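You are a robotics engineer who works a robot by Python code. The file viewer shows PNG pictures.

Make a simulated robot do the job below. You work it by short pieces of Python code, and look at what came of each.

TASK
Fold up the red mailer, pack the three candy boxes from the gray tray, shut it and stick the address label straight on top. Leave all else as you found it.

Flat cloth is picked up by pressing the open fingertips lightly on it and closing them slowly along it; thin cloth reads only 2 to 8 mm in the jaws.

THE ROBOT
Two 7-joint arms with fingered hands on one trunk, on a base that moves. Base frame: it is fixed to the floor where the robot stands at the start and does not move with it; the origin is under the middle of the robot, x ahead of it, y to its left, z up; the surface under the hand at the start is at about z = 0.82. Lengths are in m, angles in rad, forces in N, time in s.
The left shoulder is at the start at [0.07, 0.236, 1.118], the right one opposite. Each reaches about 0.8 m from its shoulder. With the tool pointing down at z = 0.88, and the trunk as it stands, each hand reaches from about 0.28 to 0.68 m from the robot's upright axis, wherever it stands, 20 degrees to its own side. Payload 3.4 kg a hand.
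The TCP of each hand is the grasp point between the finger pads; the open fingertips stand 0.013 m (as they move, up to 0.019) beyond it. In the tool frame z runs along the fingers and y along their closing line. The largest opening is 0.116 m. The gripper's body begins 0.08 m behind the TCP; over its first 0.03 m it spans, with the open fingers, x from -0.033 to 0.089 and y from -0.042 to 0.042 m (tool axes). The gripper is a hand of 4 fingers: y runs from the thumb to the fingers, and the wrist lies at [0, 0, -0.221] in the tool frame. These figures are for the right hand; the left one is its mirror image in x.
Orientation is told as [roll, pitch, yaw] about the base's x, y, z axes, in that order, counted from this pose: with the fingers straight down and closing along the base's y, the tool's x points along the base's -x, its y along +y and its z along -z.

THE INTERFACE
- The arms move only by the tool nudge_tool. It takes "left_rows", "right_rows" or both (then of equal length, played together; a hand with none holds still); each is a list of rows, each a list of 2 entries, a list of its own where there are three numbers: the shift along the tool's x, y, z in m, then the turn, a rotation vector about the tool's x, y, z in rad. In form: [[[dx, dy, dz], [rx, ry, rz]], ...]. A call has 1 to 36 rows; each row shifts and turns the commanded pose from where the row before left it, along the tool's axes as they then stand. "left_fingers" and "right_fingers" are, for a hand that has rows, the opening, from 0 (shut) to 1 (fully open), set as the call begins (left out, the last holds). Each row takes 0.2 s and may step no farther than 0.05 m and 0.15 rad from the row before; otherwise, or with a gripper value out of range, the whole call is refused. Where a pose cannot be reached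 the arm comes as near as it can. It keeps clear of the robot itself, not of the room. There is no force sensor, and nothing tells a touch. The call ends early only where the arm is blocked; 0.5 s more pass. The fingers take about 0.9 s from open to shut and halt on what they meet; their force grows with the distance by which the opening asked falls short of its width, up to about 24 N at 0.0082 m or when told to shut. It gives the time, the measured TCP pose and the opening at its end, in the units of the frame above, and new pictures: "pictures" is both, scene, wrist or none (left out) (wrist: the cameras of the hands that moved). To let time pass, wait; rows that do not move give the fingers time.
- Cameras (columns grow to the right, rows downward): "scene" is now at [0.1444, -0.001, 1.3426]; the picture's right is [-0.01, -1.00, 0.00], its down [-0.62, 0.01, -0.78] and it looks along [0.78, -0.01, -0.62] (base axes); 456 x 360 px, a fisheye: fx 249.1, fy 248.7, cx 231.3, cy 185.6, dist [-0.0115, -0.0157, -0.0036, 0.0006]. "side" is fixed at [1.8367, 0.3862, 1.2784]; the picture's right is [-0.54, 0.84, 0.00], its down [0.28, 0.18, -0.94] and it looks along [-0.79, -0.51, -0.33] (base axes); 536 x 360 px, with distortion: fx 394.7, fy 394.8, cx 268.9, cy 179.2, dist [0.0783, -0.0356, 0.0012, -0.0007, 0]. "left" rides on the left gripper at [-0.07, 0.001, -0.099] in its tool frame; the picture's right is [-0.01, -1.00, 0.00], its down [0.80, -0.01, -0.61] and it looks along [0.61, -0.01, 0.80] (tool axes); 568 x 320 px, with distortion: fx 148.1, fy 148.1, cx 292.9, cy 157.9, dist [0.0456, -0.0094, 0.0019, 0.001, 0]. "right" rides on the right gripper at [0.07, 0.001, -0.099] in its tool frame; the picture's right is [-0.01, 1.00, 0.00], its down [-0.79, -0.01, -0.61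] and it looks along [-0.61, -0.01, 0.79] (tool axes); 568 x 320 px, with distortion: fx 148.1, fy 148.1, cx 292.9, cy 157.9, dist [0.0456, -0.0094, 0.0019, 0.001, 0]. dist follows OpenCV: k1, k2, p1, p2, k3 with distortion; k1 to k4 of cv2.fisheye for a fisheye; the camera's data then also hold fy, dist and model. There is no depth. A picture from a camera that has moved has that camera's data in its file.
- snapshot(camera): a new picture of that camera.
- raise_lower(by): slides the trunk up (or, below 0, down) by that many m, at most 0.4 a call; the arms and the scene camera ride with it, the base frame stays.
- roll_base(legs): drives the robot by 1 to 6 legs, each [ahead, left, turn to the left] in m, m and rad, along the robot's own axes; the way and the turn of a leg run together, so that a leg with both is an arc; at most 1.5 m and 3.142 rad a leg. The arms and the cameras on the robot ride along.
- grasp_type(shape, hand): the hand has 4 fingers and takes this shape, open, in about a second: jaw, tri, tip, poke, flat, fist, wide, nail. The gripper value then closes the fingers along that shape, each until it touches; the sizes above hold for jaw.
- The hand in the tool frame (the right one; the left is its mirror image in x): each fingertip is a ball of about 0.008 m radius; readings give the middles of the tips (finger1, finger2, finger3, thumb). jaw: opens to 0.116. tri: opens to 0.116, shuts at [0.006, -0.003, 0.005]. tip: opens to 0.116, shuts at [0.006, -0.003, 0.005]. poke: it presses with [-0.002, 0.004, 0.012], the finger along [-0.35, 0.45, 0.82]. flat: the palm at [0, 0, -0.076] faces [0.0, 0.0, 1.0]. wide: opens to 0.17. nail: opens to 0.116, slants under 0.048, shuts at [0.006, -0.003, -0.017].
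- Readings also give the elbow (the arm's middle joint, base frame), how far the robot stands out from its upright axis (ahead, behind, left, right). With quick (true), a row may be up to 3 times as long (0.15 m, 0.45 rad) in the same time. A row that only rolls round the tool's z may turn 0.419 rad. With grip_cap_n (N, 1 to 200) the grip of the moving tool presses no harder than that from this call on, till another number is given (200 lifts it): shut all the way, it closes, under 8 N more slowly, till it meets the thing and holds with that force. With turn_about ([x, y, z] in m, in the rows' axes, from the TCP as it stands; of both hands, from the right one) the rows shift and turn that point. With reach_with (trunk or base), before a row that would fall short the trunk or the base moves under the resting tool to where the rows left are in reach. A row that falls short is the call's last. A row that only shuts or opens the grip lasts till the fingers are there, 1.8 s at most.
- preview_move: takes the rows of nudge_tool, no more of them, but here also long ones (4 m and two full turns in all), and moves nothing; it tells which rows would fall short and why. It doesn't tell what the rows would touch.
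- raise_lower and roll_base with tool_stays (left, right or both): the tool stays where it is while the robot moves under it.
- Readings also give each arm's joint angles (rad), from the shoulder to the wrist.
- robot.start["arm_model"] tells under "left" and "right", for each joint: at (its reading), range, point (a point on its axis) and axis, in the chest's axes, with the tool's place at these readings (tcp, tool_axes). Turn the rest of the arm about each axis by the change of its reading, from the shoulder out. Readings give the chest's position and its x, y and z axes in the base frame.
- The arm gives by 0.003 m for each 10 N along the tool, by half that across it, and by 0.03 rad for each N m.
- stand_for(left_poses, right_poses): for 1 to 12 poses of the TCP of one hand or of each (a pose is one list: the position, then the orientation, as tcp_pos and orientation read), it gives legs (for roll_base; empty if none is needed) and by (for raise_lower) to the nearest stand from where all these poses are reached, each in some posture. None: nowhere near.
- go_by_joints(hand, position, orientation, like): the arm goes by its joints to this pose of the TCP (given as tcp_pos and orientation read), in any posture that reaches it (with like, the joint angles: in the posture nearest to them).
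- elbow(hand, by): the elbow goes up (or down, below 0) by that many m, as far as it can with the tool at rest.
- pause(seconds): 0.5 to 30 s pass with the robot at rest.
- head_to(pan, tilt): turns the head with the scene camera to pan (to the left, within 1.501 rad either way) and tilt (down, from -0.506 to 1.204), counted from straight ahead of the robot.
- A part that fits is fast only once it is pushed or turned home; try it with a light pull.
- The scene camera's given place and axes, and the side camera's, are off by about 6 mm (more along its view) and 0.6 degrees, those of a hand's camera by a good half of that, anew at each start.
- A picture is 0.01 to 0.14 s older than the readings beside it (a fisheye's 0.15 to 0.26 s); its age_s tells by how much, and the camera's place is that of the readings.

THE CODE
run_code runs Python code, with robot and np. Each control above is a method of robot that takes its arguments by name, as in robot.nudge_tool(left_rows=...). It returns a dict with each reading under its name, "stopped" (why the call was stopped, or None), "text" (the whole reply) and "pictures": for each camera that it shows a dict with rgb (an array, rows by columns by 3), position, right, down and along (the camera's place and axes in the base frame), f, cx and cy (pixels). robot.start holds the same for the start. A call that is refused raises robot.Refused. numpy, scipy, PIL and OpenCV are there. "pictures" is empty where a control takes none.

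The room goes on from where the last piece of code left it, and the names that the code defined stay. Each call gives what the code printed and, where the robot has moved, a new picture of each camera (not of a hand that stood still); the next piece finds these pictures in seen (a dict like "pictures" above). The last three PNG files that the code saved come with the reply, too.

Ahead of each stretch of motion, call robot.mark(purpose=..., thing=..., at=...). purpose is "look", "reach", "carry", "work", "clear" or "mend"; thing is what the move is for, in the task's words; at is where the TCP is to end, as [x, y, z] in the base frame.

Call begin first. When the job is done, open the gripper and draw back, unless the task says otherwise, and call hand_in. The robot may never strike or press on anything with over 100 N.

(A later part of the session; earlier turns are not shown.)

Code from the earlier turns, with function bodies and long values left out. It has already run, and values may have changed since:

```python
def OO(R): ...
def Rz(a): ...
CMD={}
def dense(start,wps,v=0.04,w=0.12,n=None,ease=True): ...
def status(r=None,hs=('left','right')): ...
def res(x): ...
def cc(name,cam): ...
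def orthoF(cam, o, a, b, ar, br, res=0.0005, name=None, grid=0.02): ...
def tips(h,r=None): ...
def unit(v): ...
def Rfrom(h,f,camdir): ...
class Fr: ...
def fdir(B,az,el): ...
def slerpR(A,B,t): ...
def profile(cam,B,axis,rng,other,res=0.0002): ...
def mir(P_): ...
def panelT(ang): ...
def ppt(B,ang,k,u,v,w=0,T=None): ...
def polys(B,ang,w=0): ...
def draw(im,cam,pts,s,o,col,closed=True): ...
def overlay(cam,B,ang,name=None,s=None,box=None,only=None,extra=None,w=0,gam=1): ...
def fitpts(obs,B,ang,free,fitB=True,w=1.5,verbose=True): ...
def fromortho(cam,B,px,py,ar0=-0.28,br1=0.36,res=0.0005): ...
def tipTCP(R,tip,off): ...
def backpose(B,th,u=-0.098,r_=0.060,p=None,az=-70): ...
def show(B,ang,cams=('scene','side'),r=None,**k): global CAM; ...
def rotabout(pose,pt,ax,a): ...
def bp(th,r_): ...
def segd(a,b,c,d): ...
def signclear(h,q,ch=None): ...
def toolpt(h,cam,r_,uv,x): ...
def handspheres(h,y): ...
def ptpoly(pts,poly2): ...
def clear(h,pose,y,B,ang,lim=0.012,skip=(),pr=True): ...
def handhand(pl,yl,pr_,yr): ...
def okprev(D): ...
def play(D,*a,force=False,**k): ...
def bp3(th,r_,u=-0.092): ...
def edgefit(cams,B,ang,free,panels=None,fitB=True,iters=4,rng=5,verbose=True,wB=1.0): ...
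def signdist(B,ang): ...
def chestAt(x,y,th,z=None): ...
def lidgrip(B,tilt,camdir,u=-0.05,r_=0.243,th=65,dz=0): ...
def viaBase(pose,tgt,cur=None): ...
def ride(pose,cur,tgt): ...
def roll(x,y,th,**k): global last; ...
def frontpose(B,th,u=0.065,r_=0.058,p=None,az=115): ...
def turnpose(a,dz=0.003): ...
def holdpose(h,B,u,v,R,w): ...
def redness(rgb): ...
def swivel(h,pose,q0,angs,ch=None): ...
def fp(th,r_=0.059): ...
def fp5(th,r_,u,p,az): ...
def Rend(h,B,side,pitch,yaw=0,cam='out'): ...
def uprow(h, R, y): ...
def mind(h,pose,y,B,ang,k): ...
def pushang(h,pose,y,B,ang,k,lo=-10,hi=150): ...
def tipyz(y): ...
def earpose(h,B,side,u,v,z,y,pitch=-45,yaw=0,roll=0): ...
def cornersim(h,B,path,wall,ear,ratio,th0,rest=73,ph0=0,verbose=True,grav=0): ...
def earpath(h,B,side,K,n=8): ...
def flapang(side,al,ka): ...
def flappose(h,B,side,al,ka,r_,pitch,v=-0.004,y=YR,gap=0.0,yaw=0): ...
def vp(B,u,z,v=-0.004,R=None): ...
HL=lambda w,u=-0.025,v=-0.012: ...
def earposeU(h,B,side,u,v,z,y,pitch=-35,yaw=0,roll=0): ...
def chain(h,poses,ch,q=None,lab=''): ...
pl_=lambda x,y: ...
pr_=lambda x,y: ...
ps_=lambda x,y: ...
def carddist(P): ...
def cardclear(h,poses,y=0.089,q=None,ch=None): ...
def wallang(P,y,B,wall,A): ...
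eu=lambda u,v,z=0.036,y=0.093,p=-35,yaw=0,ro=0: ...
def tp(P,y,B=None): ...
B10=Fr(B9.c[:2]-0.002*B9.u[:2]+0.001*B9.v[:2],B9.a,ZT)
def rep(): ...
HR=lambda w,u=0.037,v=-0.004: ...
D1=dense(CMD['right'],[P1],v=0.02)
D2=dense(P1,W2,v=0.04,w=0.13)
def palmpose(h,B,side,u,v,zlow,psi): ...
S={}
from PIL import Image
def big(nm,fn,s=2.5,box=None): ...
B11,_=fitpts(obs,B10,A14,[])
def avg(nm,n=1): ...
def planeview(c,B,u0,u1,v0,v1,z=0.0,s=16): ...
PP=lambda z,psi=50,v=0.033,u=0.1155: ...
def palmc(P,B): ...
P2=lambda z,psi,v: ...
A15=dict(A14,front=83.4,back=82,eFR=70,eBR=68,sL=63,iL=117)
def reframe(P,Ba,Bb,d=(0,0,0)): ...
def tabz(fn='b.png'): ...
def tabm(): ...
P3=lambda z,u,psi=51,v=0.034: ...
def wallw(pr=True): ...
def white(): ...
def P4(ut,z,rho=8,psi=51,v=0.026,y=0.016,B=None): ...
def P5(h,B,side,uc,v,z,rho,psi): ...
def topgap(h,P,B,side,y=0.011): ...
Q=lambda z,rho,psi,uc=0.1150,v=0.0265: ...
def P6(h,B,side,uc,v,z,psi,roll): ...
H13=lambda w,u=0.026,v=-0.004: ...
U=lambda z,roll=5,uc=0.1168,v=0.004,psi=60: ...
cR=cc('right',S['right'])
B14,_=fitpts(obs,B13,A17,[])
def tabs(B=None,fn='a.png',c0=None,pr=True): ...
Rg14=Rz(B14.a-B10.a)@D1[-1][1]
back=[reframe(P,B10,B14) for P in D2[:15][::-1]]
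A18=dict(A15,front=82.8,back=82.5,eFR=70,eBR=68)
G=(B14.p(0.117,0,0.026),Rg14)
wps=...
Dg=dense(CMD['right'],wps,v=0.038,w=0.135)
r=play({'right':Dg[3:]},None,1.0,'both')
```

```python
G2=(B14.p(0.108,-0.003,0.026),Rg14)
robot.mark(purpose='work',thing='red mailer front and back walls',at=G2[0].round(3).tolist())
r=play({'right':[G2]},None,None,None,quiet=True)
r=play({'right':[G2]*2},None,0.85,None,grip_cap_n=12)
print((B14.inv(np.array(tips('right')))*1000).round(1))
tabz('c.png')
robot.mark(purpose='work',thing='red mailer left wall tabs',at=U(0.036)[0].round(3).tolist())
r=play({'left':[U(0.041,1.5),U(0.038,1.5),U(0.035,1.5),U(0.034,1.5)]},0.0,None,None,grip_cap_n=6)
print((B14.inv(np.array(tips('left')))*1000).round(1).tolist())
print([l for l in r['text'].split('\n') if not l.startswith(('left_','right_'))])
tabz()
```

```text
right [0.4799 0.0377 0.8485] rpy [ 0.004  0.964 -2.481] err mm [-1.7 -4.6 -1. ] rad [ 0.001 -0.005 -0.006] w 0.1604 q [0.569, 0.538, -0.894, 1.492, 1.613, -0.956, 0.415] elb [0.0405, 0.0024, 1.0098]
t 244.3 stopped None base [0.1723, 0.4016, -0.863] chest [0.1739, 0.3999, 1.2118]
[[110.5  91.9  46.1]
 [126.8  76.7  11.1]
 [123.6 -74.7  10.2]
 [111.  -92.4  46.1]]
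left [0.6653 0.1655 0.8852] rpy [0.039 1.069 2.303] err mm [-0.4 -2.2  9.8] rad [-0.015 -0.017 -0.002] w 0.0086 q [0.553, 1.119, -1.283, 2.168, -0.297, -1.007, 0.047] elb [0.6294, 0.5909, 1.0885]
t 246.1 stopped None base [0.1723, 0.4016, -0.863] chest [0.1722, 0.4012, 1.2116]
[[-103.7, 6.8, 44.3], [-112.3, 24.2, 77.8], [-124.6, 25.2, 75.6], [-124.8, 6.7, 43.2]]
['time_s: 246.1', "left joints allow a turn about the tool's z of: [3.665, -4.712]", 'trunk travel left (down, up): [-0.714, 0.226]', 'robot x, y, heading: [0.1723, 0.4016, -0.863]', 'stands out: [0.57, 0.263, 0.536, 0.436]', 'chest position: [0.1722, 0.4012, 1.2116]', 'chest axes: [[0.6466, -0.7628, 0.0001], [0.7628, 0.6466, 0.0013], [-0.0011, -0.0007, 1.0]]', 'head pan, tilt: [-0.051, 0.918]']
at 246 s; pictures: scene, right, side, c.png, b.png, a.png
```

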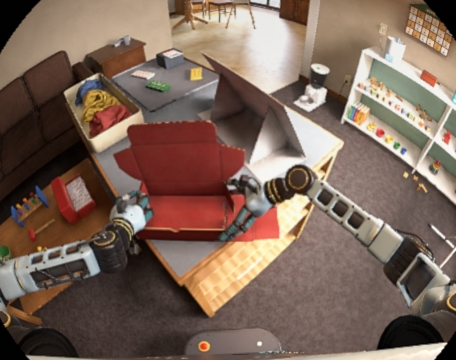

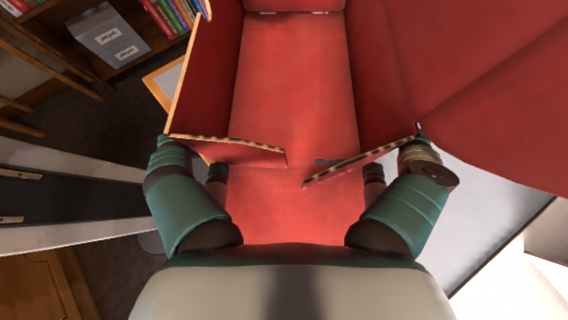

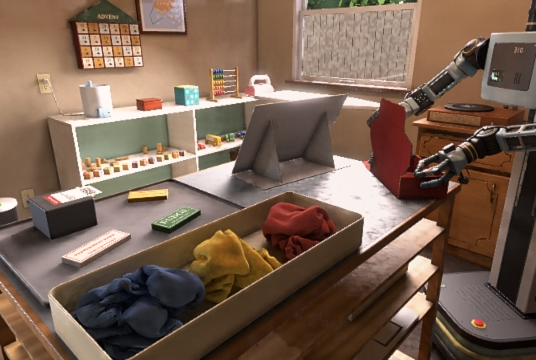

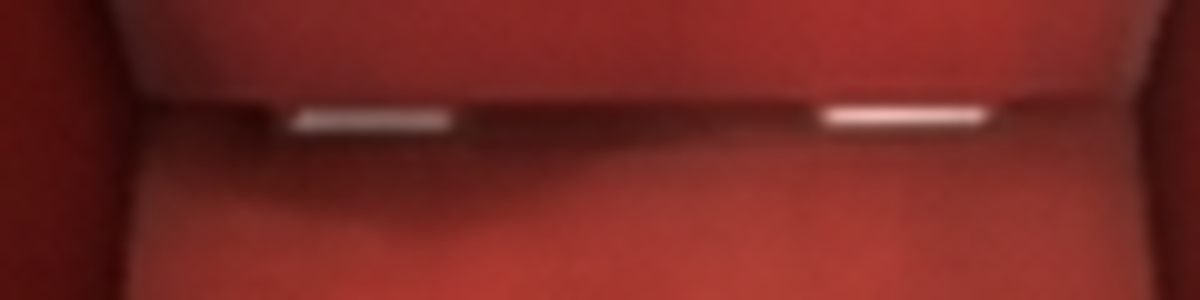

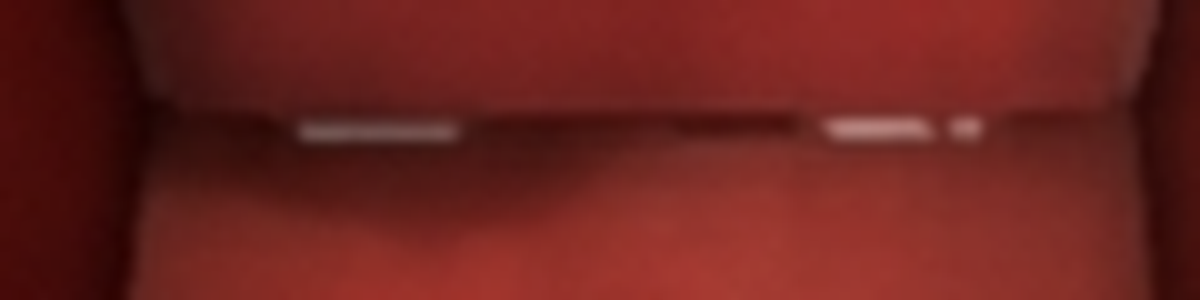

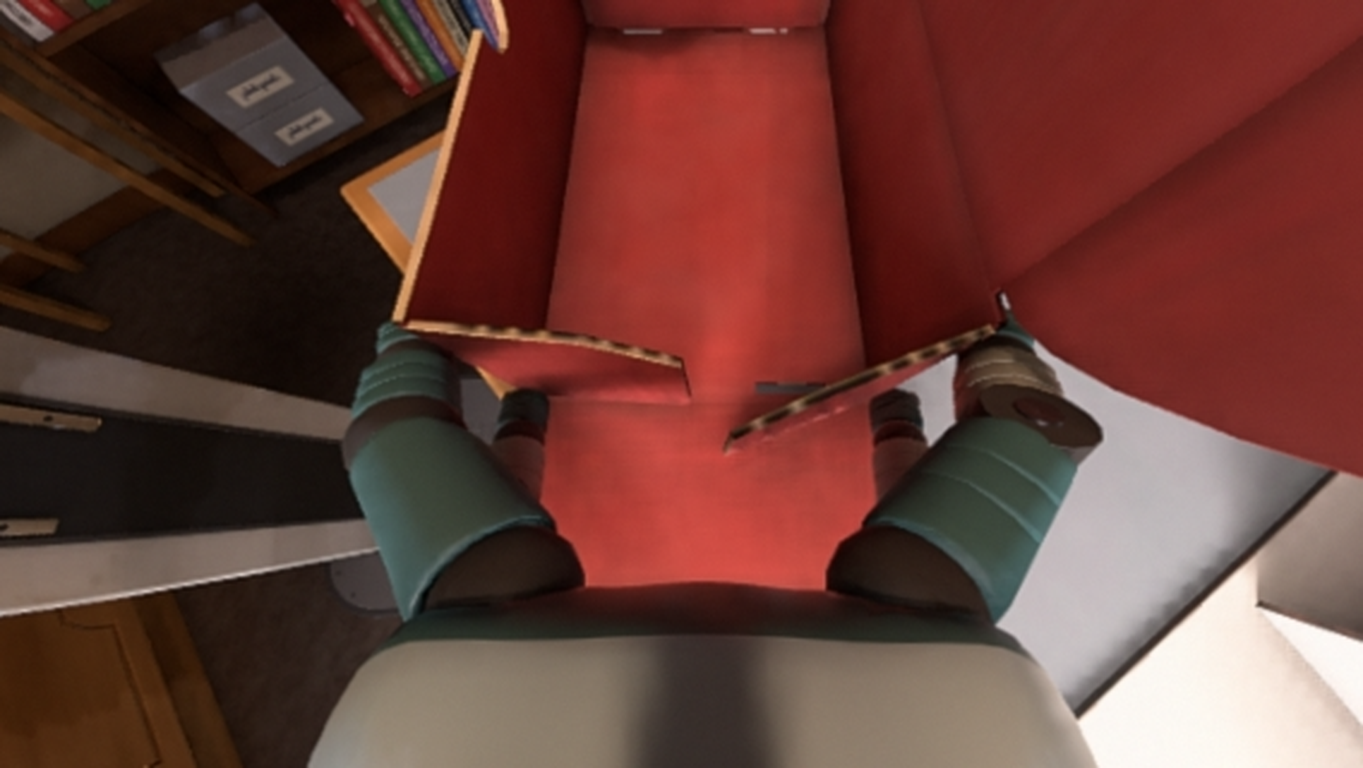

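```python
r=play({'left':[U(0.038,1.5),U(0.0405,1.5),U(0.041,1.5),U(0.041,1.5)]},0.0,None,None,grip_cap_n=14,quiet=True)
print((B14.inv(np.array(tips('left')))*1000).round(1).tolist())
print([l for l in r['text'].split('\n') if not l.startswith(('left_','right_'))])
tabz(); status()
```

```text
[[-106.7, 5.8, 44.0], [-115.1, 21.5, 77.3], [-124.0, 24.3, 76.9], [-126.2, 5.4, 43.5]]
['time_s: 247.6', "left joints allow a turn about the tool's z of: [3.665, -4.712]", 'trunk travel left (down, up): [-0.714, 0.226]', 'robot x, y, heading: [0.1723, 0.4016, -0.863]', 'stands out: [0.569, 0.263, 0.538, 0.436]', 'chest position: [0.1737, 0.4018, 1.2116]', 'chest axes: [[0.6467, -0.7627, -0.0009], [0.7627, 0.6467, 0.0009], [-0.0001, -0.0012, 1.0]]', 'head pan, tilt: [-0.051, 0.918]']
left [0.6657 0.1672 0.8854] rpy [0.04  1.061 2.305] err mm [ 0.  -0.5  3. ] rad [-0.009 -0.012 -0.001] w 0.0078 q [0.555, 1.122, -1.281, 2.171, -0.288, -1.007, 0.042] elb [0.6288, 0.5878, 1.0915]
right [0.4798 0.0378 0.8496] rpy [ 0.005  0.959 -2.476] err mm [-1.8 -4.5  0.1] rad [-0.003 -0.001 -0.002] w 0.1396 q [0.572, 0.539, -0.895, 1.491, 1.611, -0.962, 0.417] elb [0.0454, 0.0072, 1.012]
t 247.6 stopped None base [0.1723, 0.4016, -0.863] chest [0.1737, 0.4018, 1.2116]
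at 248 s; pictures: scene, right, side, b.png, a.png
```

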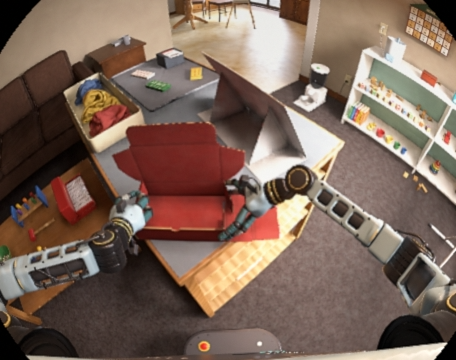

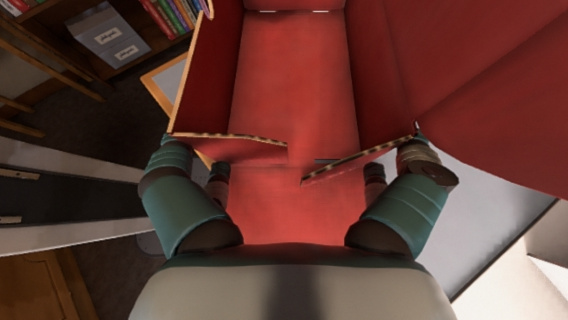

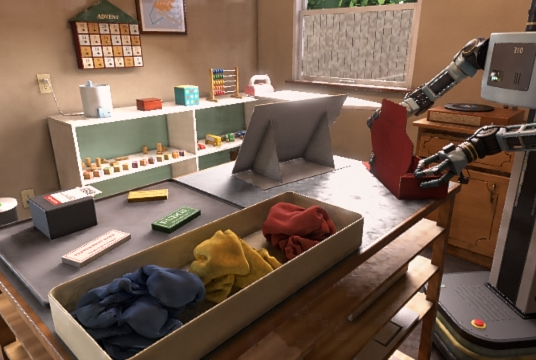

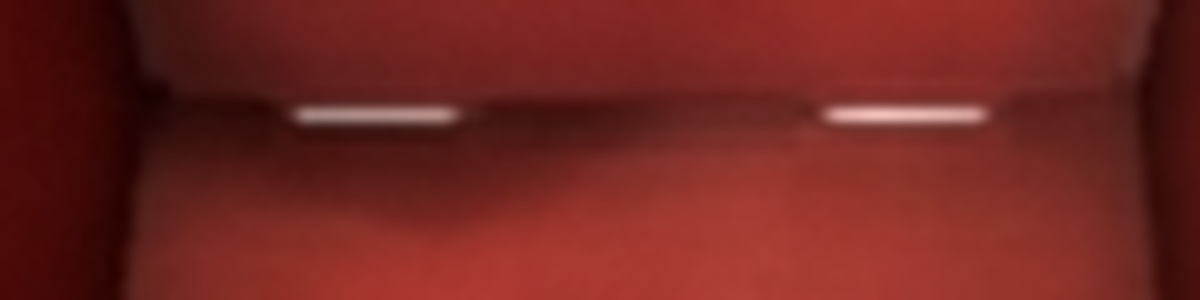

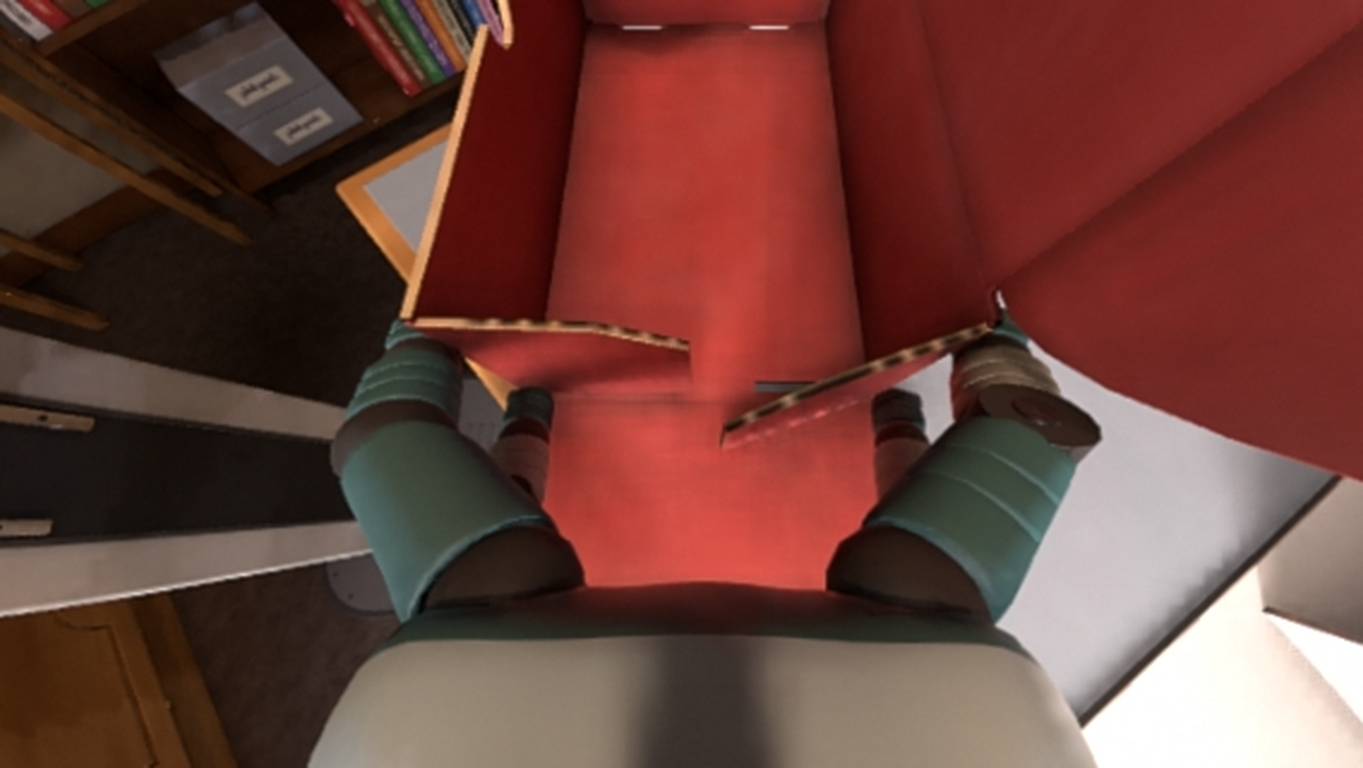

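```python
r=play({'left':[U(0.038,1.5),U(0.035,1.5),U(0.033,1.5),U(0.033,1.5)]},0.0,None,None,grip_cap_n=12,quiet=True)
print((B14.inv(np.array(tips('left')))*1000).round(1).tolist())
print([l for l in r['text'].split('\n') if not l.startswith(('left_','right_'))])
tabz(); status()
```

```text
[[-106.8, 5.9, 43.6], [-115.1, 21.3, 77.1], [-124.0, 24.0, 76.8], [-126.3, 5.6, 43.2]]
['time_s: 249.6', "left joints allow a turn about the tool's z of: [3.665, -4.712]", 'trunk travel left (down, up): [-0.714, 0.226]', 'robot x, y, heading: [0.1724, 0.4016, -0.863]', 'stands out: [0.568, 0.263, 0.537, 0.436]', 'chest position: [0.1723, 0.4024, 1.2116]', 'chest axes: [[0.6468, -0.7627, 0.0005], [0.7627, 0.6468, 0.0009], [-0.001, -0.0002, 1.0]]', 'head pan, tilt: [-0.051, 0.918]']
left [0.6657 0.1673 0.8851] rpy [0.035 1.072 2.302] err mm [ 0.  -0.4 10.7] rad [-0.015 -0.021  0.001] w 0.0078 q [0.55, 1.117, -1.281, 2.164, -0.305, -1.005, 0.047] elb [0.6305, 0.5886, 1.0897]
right [0.4781 0.0386 0.8524] rpy [ 0.005  0.959 -2.474] err mm [-3.5 -3.7  2.9] rad [-0.003 -0.001  0.   ] w 0.1417 q [0.576, 0.538, -0.895, 1.491, 1.613, -0.965, 0.419] elb [0.0416, 0.0014, 1.0109]
t 249.6 stopped None base [0.1724, 0.4016, -0.863] chest [0.1723, 0.4024, 1.2116]
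at 250 s; pictures: scene, side, b.png, a.png
```

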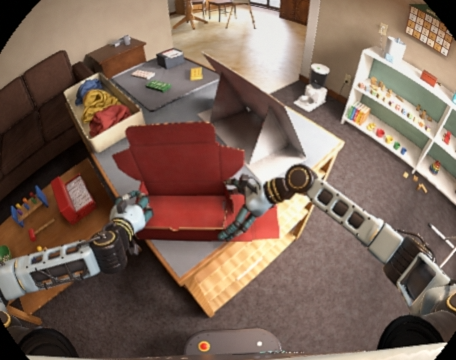

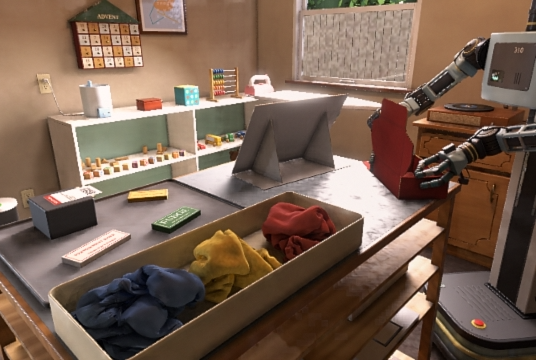

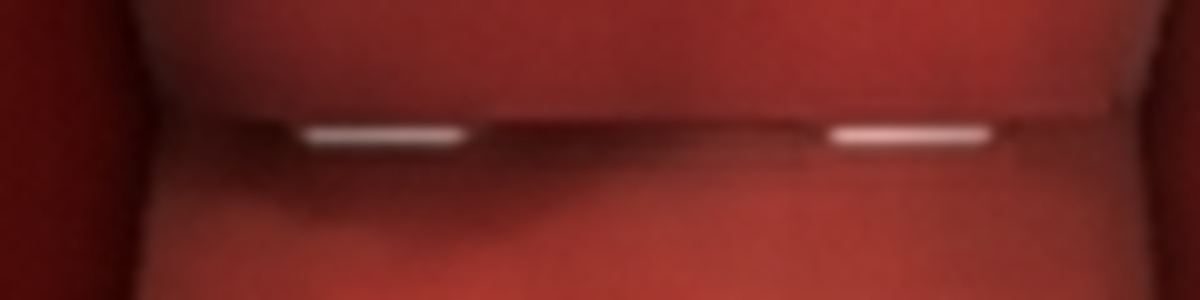

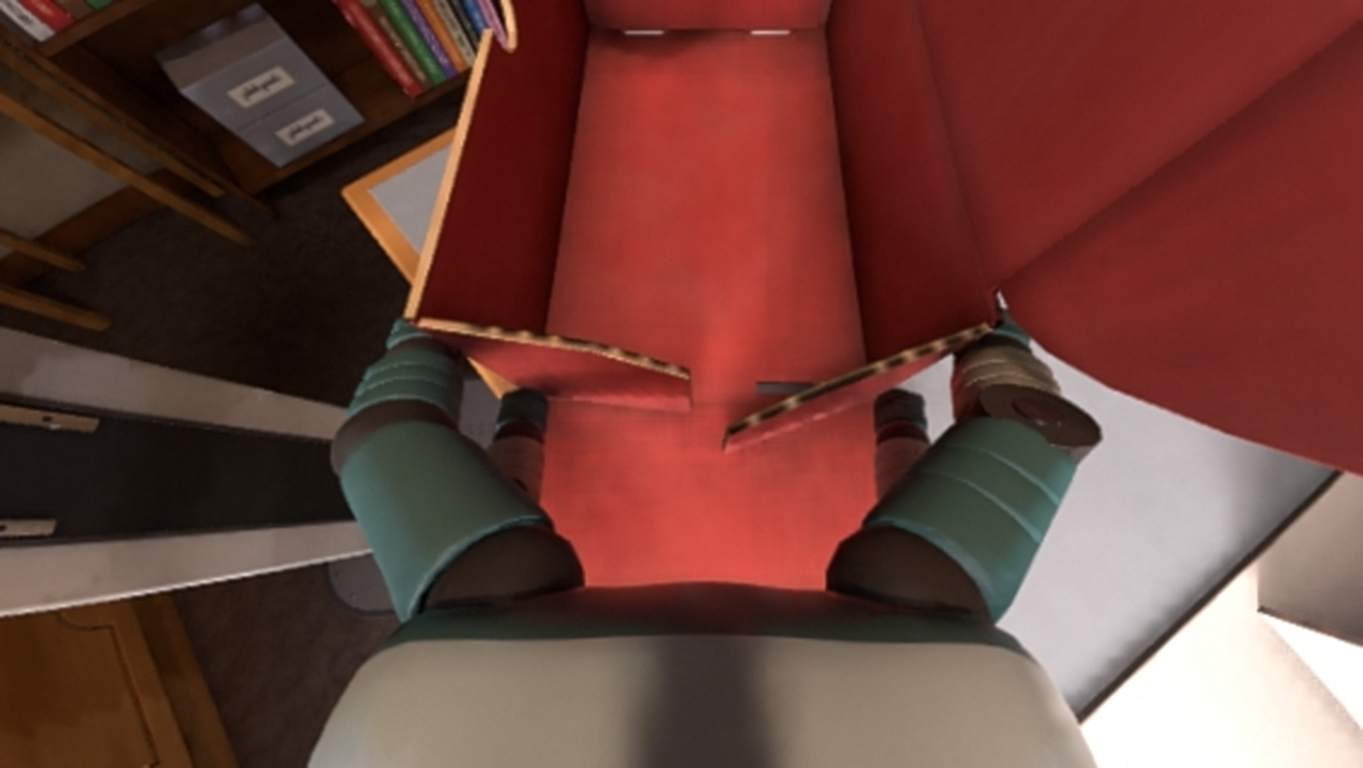

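```python
im=S['right']['rgb'].astype(float)
for x0,x1 in ((262,274),(315,327),(257,259),(277,279),(310,312),(330,332),(290,300)):
    print(x0,np.round(im[9:19,x0:x1,0].mean(1)).astype(int),np.round(im[9:19,x0:x1,1].mean(1)).astype(int))
S['scene']=robot.snapshot(camera='scene')['pictures']['scene']; big('scene','a.png',12,(110,185,190,250))
S['left']=robot.snapshot(camera='left')['pictures']['left']; big('left','b.png',2.2)
```

```text
262 [102  98  88  97 153  93  66  72  80  83] [ 32  32  29  52 119  59  24  22  25  25]
315 [137 136 125 141 208 148 128 135 142 142] [ 43  45  44  77 155  88  53  50  52  50]
257 [84 80 75 54 47 50 54 59 64 72] [26 26 26 14 10 12 14 16 18 21]
277 [115 110 102  87  78  72  76  79  84  89] [36 35 36 32 32 24 26 24 26 27]
310 [138 136 130 110 106 118 132 136 145 148] [43 46 47 38 40 48 52 50 53 53]
330 [132 130 118 100  98 110 118 122 126 127] [43 45 42 31 34 42 44 44 45 45]
290 [118 116 105  84  81  85  96 103 117 127] [37 39 35 24 26 29 35 37 43 46]
at 250 s; pictures: a.png, b.png
```

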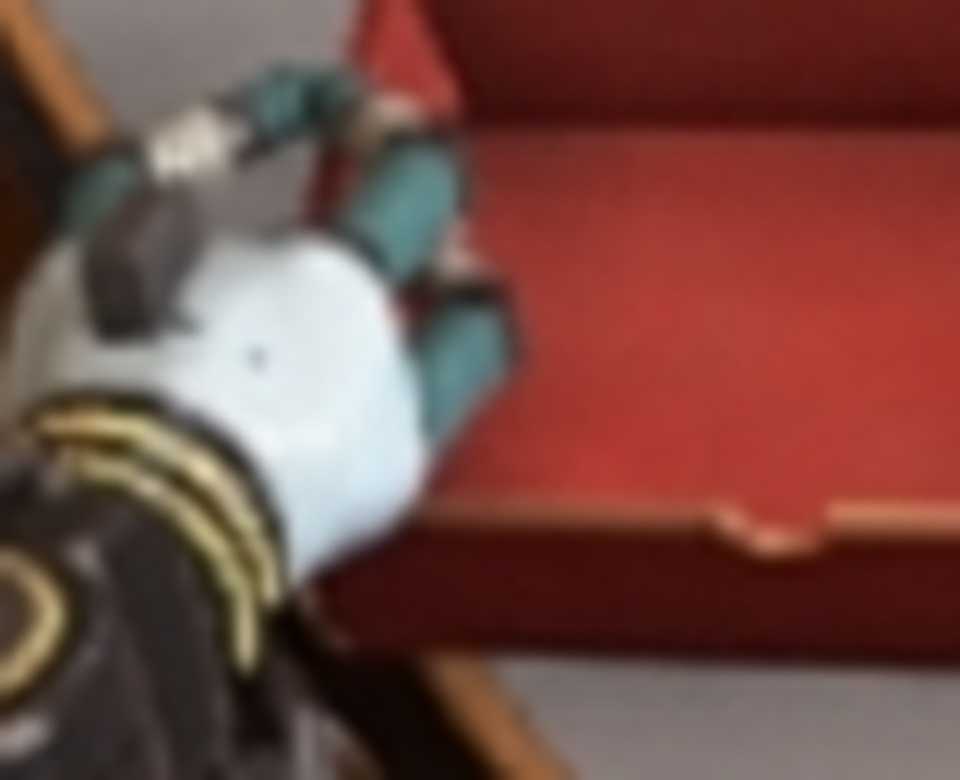

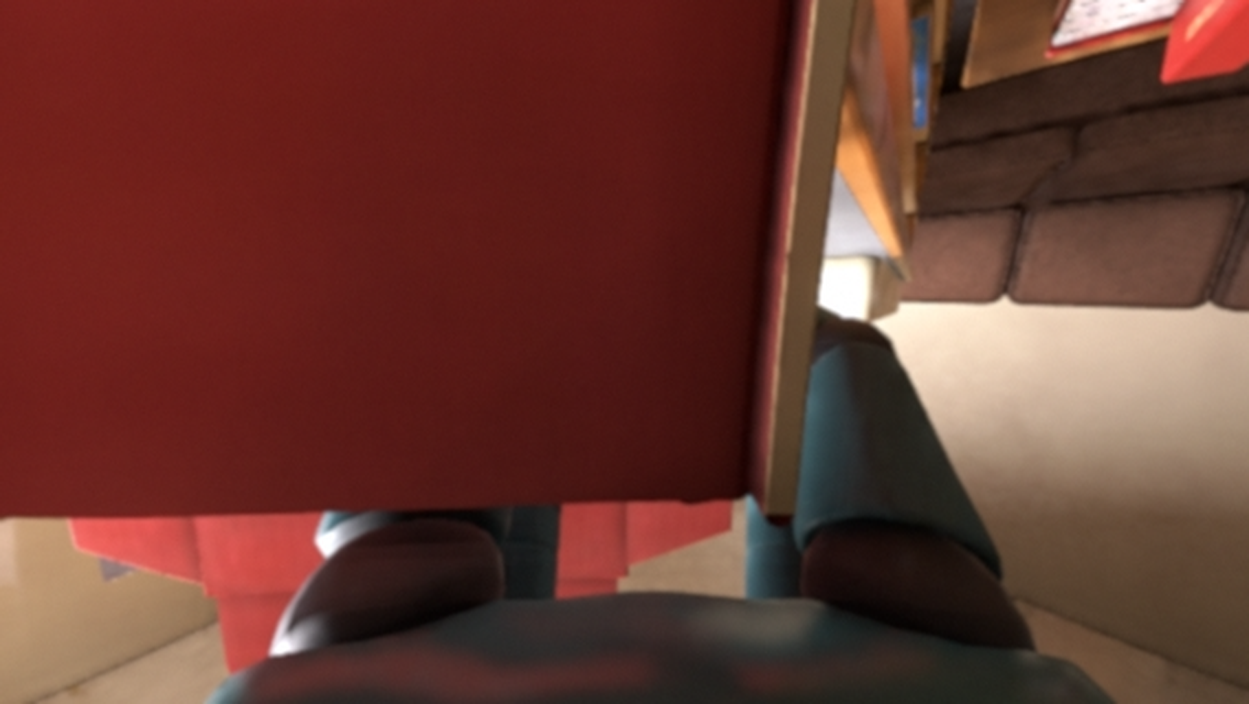

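```python
def prof():
    im=S['right']['rgb'].astype(float)
    for x0,x1 in ((262,274),(315,327)):
        print(x0,np.round(im[7:19,x0:x1,0].mean(1)).astype(int),np.round(im[7:19,x0:x1,1].mean(1)).astype(int))
r=play({'left':[U(0.038,1.5),U(0.042,1.5),U(0.043,1.5),U(0.043,1.5)]},0.0,None,None,grip_cap_n=200,quiet=True)
print((B14.inv(np.array(tips('left')))*1000).round(1).tolist())
print([l for l in r['text'].split('\n') if not l.startswith(('left_','right_'))])
tabz(); prof(); status()
```

```text
[[-106.9, 6.1, 43.5], [-115.3, 22.0, 76.8], [-124.2, 24.7, 76.4], [-125.5, 6.7, 43.7]]
['time_s: 250.7', "left joints allow a turn about the tool's z of: [3.665, -4.712]", 'trunk travel left (down, up): [-0.714, 0.226]', 'robot x, y, heading: [0.1723, 0.4016, -0.863]', 'stands out: [0.569, 0.263, 0.538, 0.435]', 'chest position: [0.1731, 0.4014, 1.2117]', 'chest axes: [[0.6466, -0.7628, -0.0015], [0.7628, 0.6466, 0.0002], [0.0008, -0.0013, 1.0]]', 'head pan, tilt: [-0.051, 0.918]']
262 [112 112 106 120 186 118  73  76  84  88  94 101] [ 36  37  36  64 146  82  29  23  26  27  30  33]
315 [144 147 136 155 238 160 131 138 146 147 148 150] [ 46  50  47  84 182 100  55  50  54  53  54  54]
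left [0.6661 0.167  0.8849] rpy [0.036 1.058 2.303] err mm [ 0.4 -0.7  0.5] rad [-0.005 -0.011  0.001] w 0.0078 q [0.553, 1.122, -1.278, 2.175, -0.281, -1.011, 0.035] elb [0.634, 0.5909, 1.0895]
right [0.4805 0.0386 0.8486] rpy [ 0.004  0.959 -2.474] err mm [-1.1 -3.7 -0.9] rad [-0.002 -0.001  0.001] w 0.1416 q [0.574, 0.538, -0.895, 1.491, 1.614, -0.963, 0.414] elb [0.0435, 0.0011, 1.0106]
t 250.7 stopped None base [0.1723, 0.4016, -0.863] chest [0.1731, 0.4014, 1.2117]
at 251 s; pictures: scene, side, b.png, a.png
```

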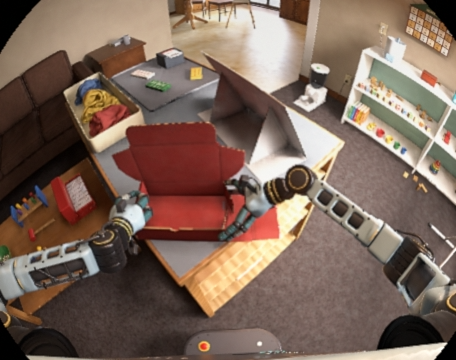

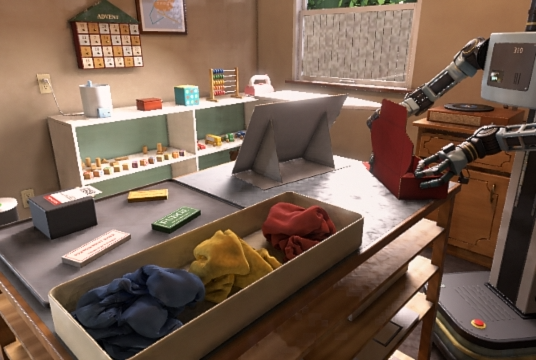

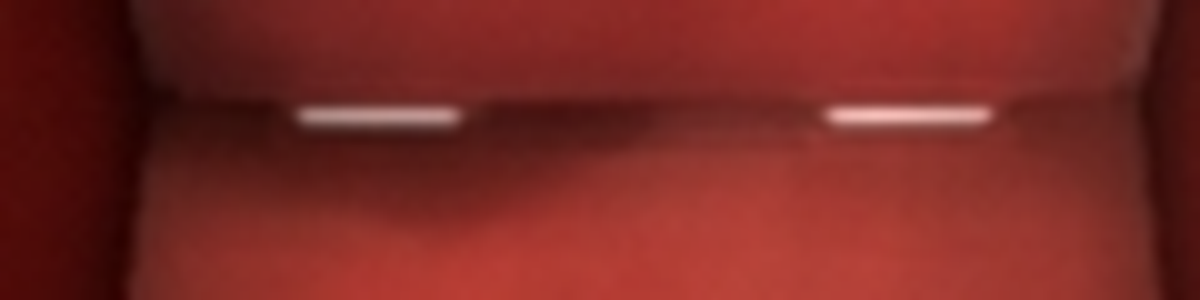

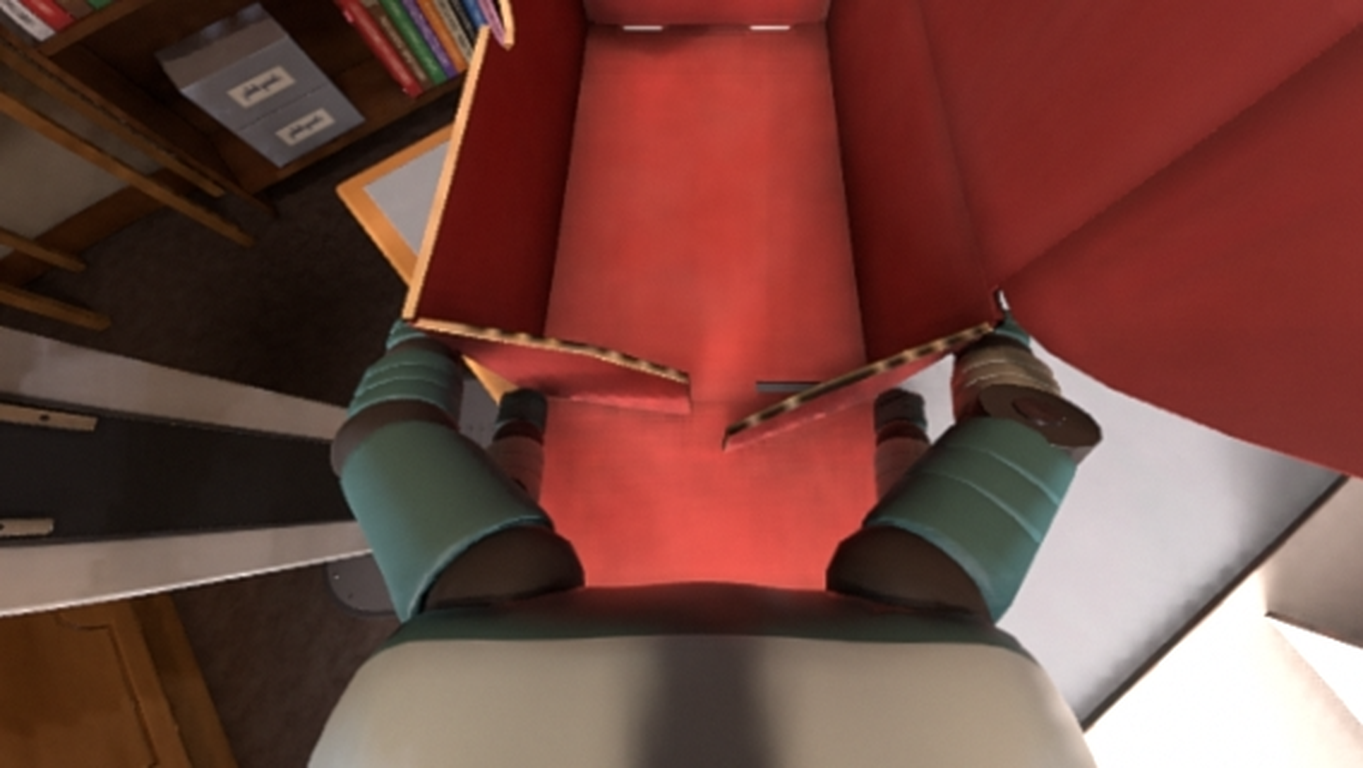

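```python
robot.mark(purpose='work',thing='red mailer left wall tabs',at=U(0.047)[0].round(3).tolist())
r=play({'left':[U(0.044,1.5),U(0.046,1.5)]},0.085,None,None,quiet=True)
print((B14.inv(np.array(tips('left')))*1000).round(1).tolist())
print([l for l in r['text'].split('\n') if not l.startswith(('left_','right_'))])
tabz(); prof(); status()
```

```text
[[-104.0, 7.7, 44.5], [-112.2, 24.3, 77.9], [-128.7, 26.7, 75.6], [-130.8, 8.4, 44.2]]
['time_s: 251.7', "left joints allow a turn about the tool's z of: [3.665, -4.712]", 'trunk travel left (down, up): [-0.714, 0.226]', 'robot x, y, heading: [0.1723, 0.4016, -0.863]', 'stands out: [0.57, 0.263, 0.54, 0.434]', 'chest position: [0.1749, 0.3994, 1.2111]', 'chest axes: [[0.6467, -0.7627, -0.0021], [0.7627, 0.6467, -0.0004], [0.0016, -0.0014, 1.0]]', 'head pan, tilt: [-0.051, 0.918]']
262 [ 98  88  99 155  84  57  67  71  76  82  88  93] [ 32  30  52 118  48  15  20  20  22  25  28  30]
315 [127 115 126 191 124 112 127 130 135 138 139 141] [ 43  40  64 137  65  41  48  46  49  50  50  50]
left [0.6677 0.1657 0.8856] rpy [0.044 1.051 2.307] err mm [ 2.  -2.  -1.8] rad [-0.003 -0.003 -0.002] w 0.0148 q [0.559, 1.127, -1.274, 2.183, -0.265, -1.011, 0.028] elb [0.6303, 0.5894, 1.088]
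right [0.4815 0.0395 0.8491] rpy [ 1.000e-03  9.600e-01 -2.477e+00] err mm [-0.1 -2.8 -0.4] rad [-0.    -0.     0.001] w 0.1415 q [0.574, 0.536, -0.897, 1.491, 1.611, -0.962, 0.417] elb [0.0435, 0.0011, 1.0106]
t 251.7 stopped None base [0.1723, 0.4016, -0.863] chest [0.1749, 0.3994, 1.2111]
at 252 s; pictures: scene, left, side, b.png, a.png
```

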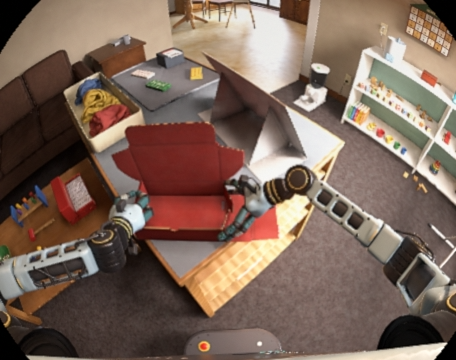

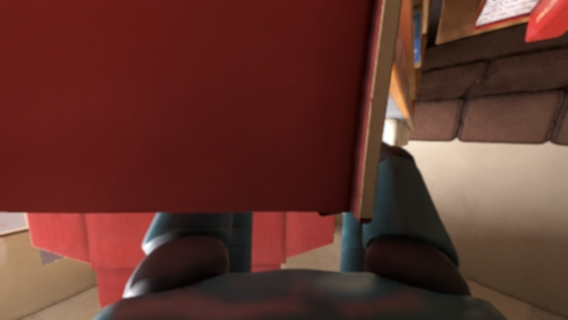

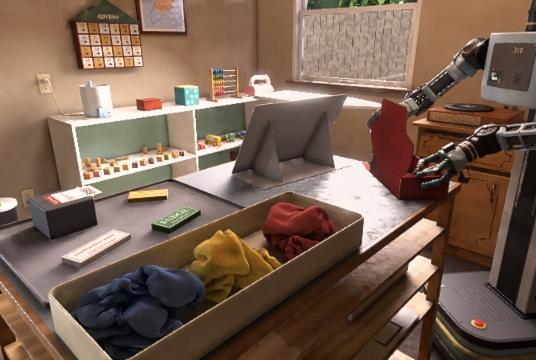

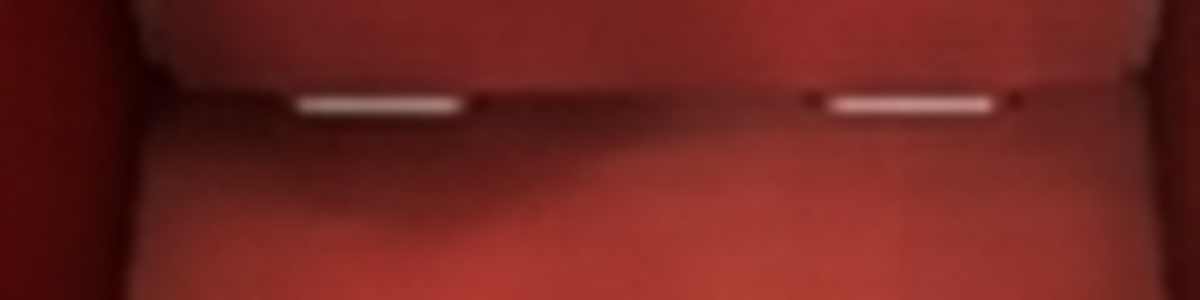

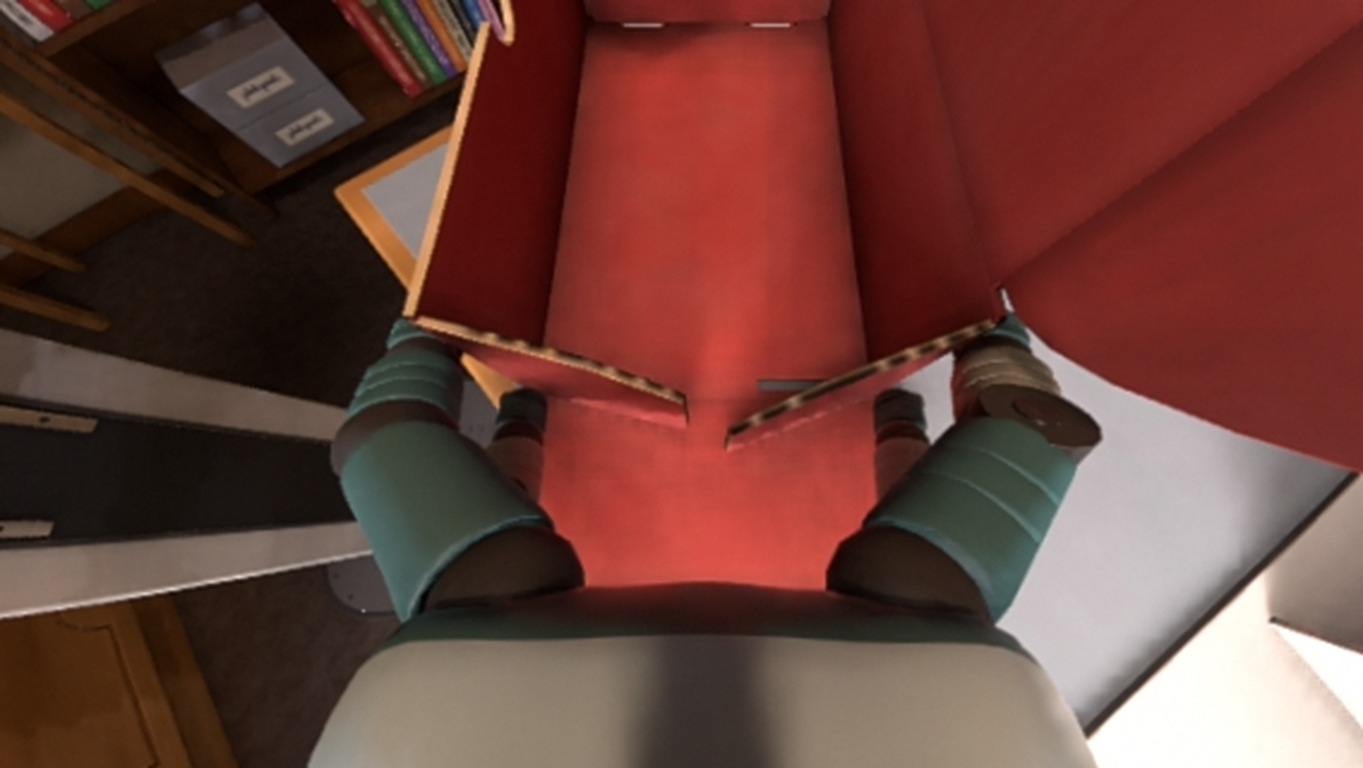

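```python
r=play({'left':[U(0.048,1.5),U(0.049,1.5)]},0.135,None,None,quiet=True)
print((B14.inv(np.array(tips('left')))*1000).round(1).tolist())
print([l for l in r['text'].split('\n') if not l.startswith(('left_','right_'))])
tabz(); prof(); status()
S['left']=robot.snapshot(camera='left')['pictures']['left']; big('left','c.png',2.2)
```

```text
[[-93.2, 9.6, 48.8], [-94.8, 28.5, 81.6], [-132.8, 26.4, 80.9], [-131.9, 8.2, 48.5]]
['time_s: 252.6', "left joints allow a turn about the tool's z of: [3.665, -4.712]", 'trunk travel left (down, up): [-0.714, 0.226]', 'robot x, y, heading: [0.1723, 0.4016, -0.863]', 'stands out: [0.57, 0.263, 0.54, 0.434]', 'chest position: [0.1748, 0.3994, 1.2111]', 'chest axes: [[0.6466, -0.7628, -0.002], [0.7628, 0.6466, -0.0004], [0.0016, -0.0013, 1.0]]', 'head pan, tilt: [-0.051, 0.918]']
262 [ 93  84  92 138  76  53  62  66  71  76  79  84] [ 30  28  46 102  41  13  18  18  20  22  23  25]
315 [115 105 116 180 118 107 122 126 131 134 135 137] [ 39  36  61 132  64  39  45  45  47  48  48  48]
left [0.6665 0.1646 0.8904] rpy [0.047 1.052 2.308] err mm [ 0.8 -3.1 -0. ] rad [-0.005 -0.003 -0.004] w 0.025 q [0.56, 1.133, -1.272, 2.192, -0.257, -1.014, 0.023] elb [0.6318, 0.5919, 1.0921]
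right [0.4816 0.0396 0.8488] rpy [ 1.000e-03  9.600e-01 -2.479e+00] err mm [-0.  -2.7 -0.7] rad [-0.    -0.    -0.001] w 0.1414 q [0.574, 0.536, -0.897, 1.491, 1.609, -0.96, 0.419] elb [0.0435, 0.0011, 1.0106]
t 252.6 stopped None base [0.1723, 0.4016, -0.863] chest [0.1748, 0.3994, 1.2111]
at 253 s; pictures: scene, left, side, b.png, a.png, c.png
```

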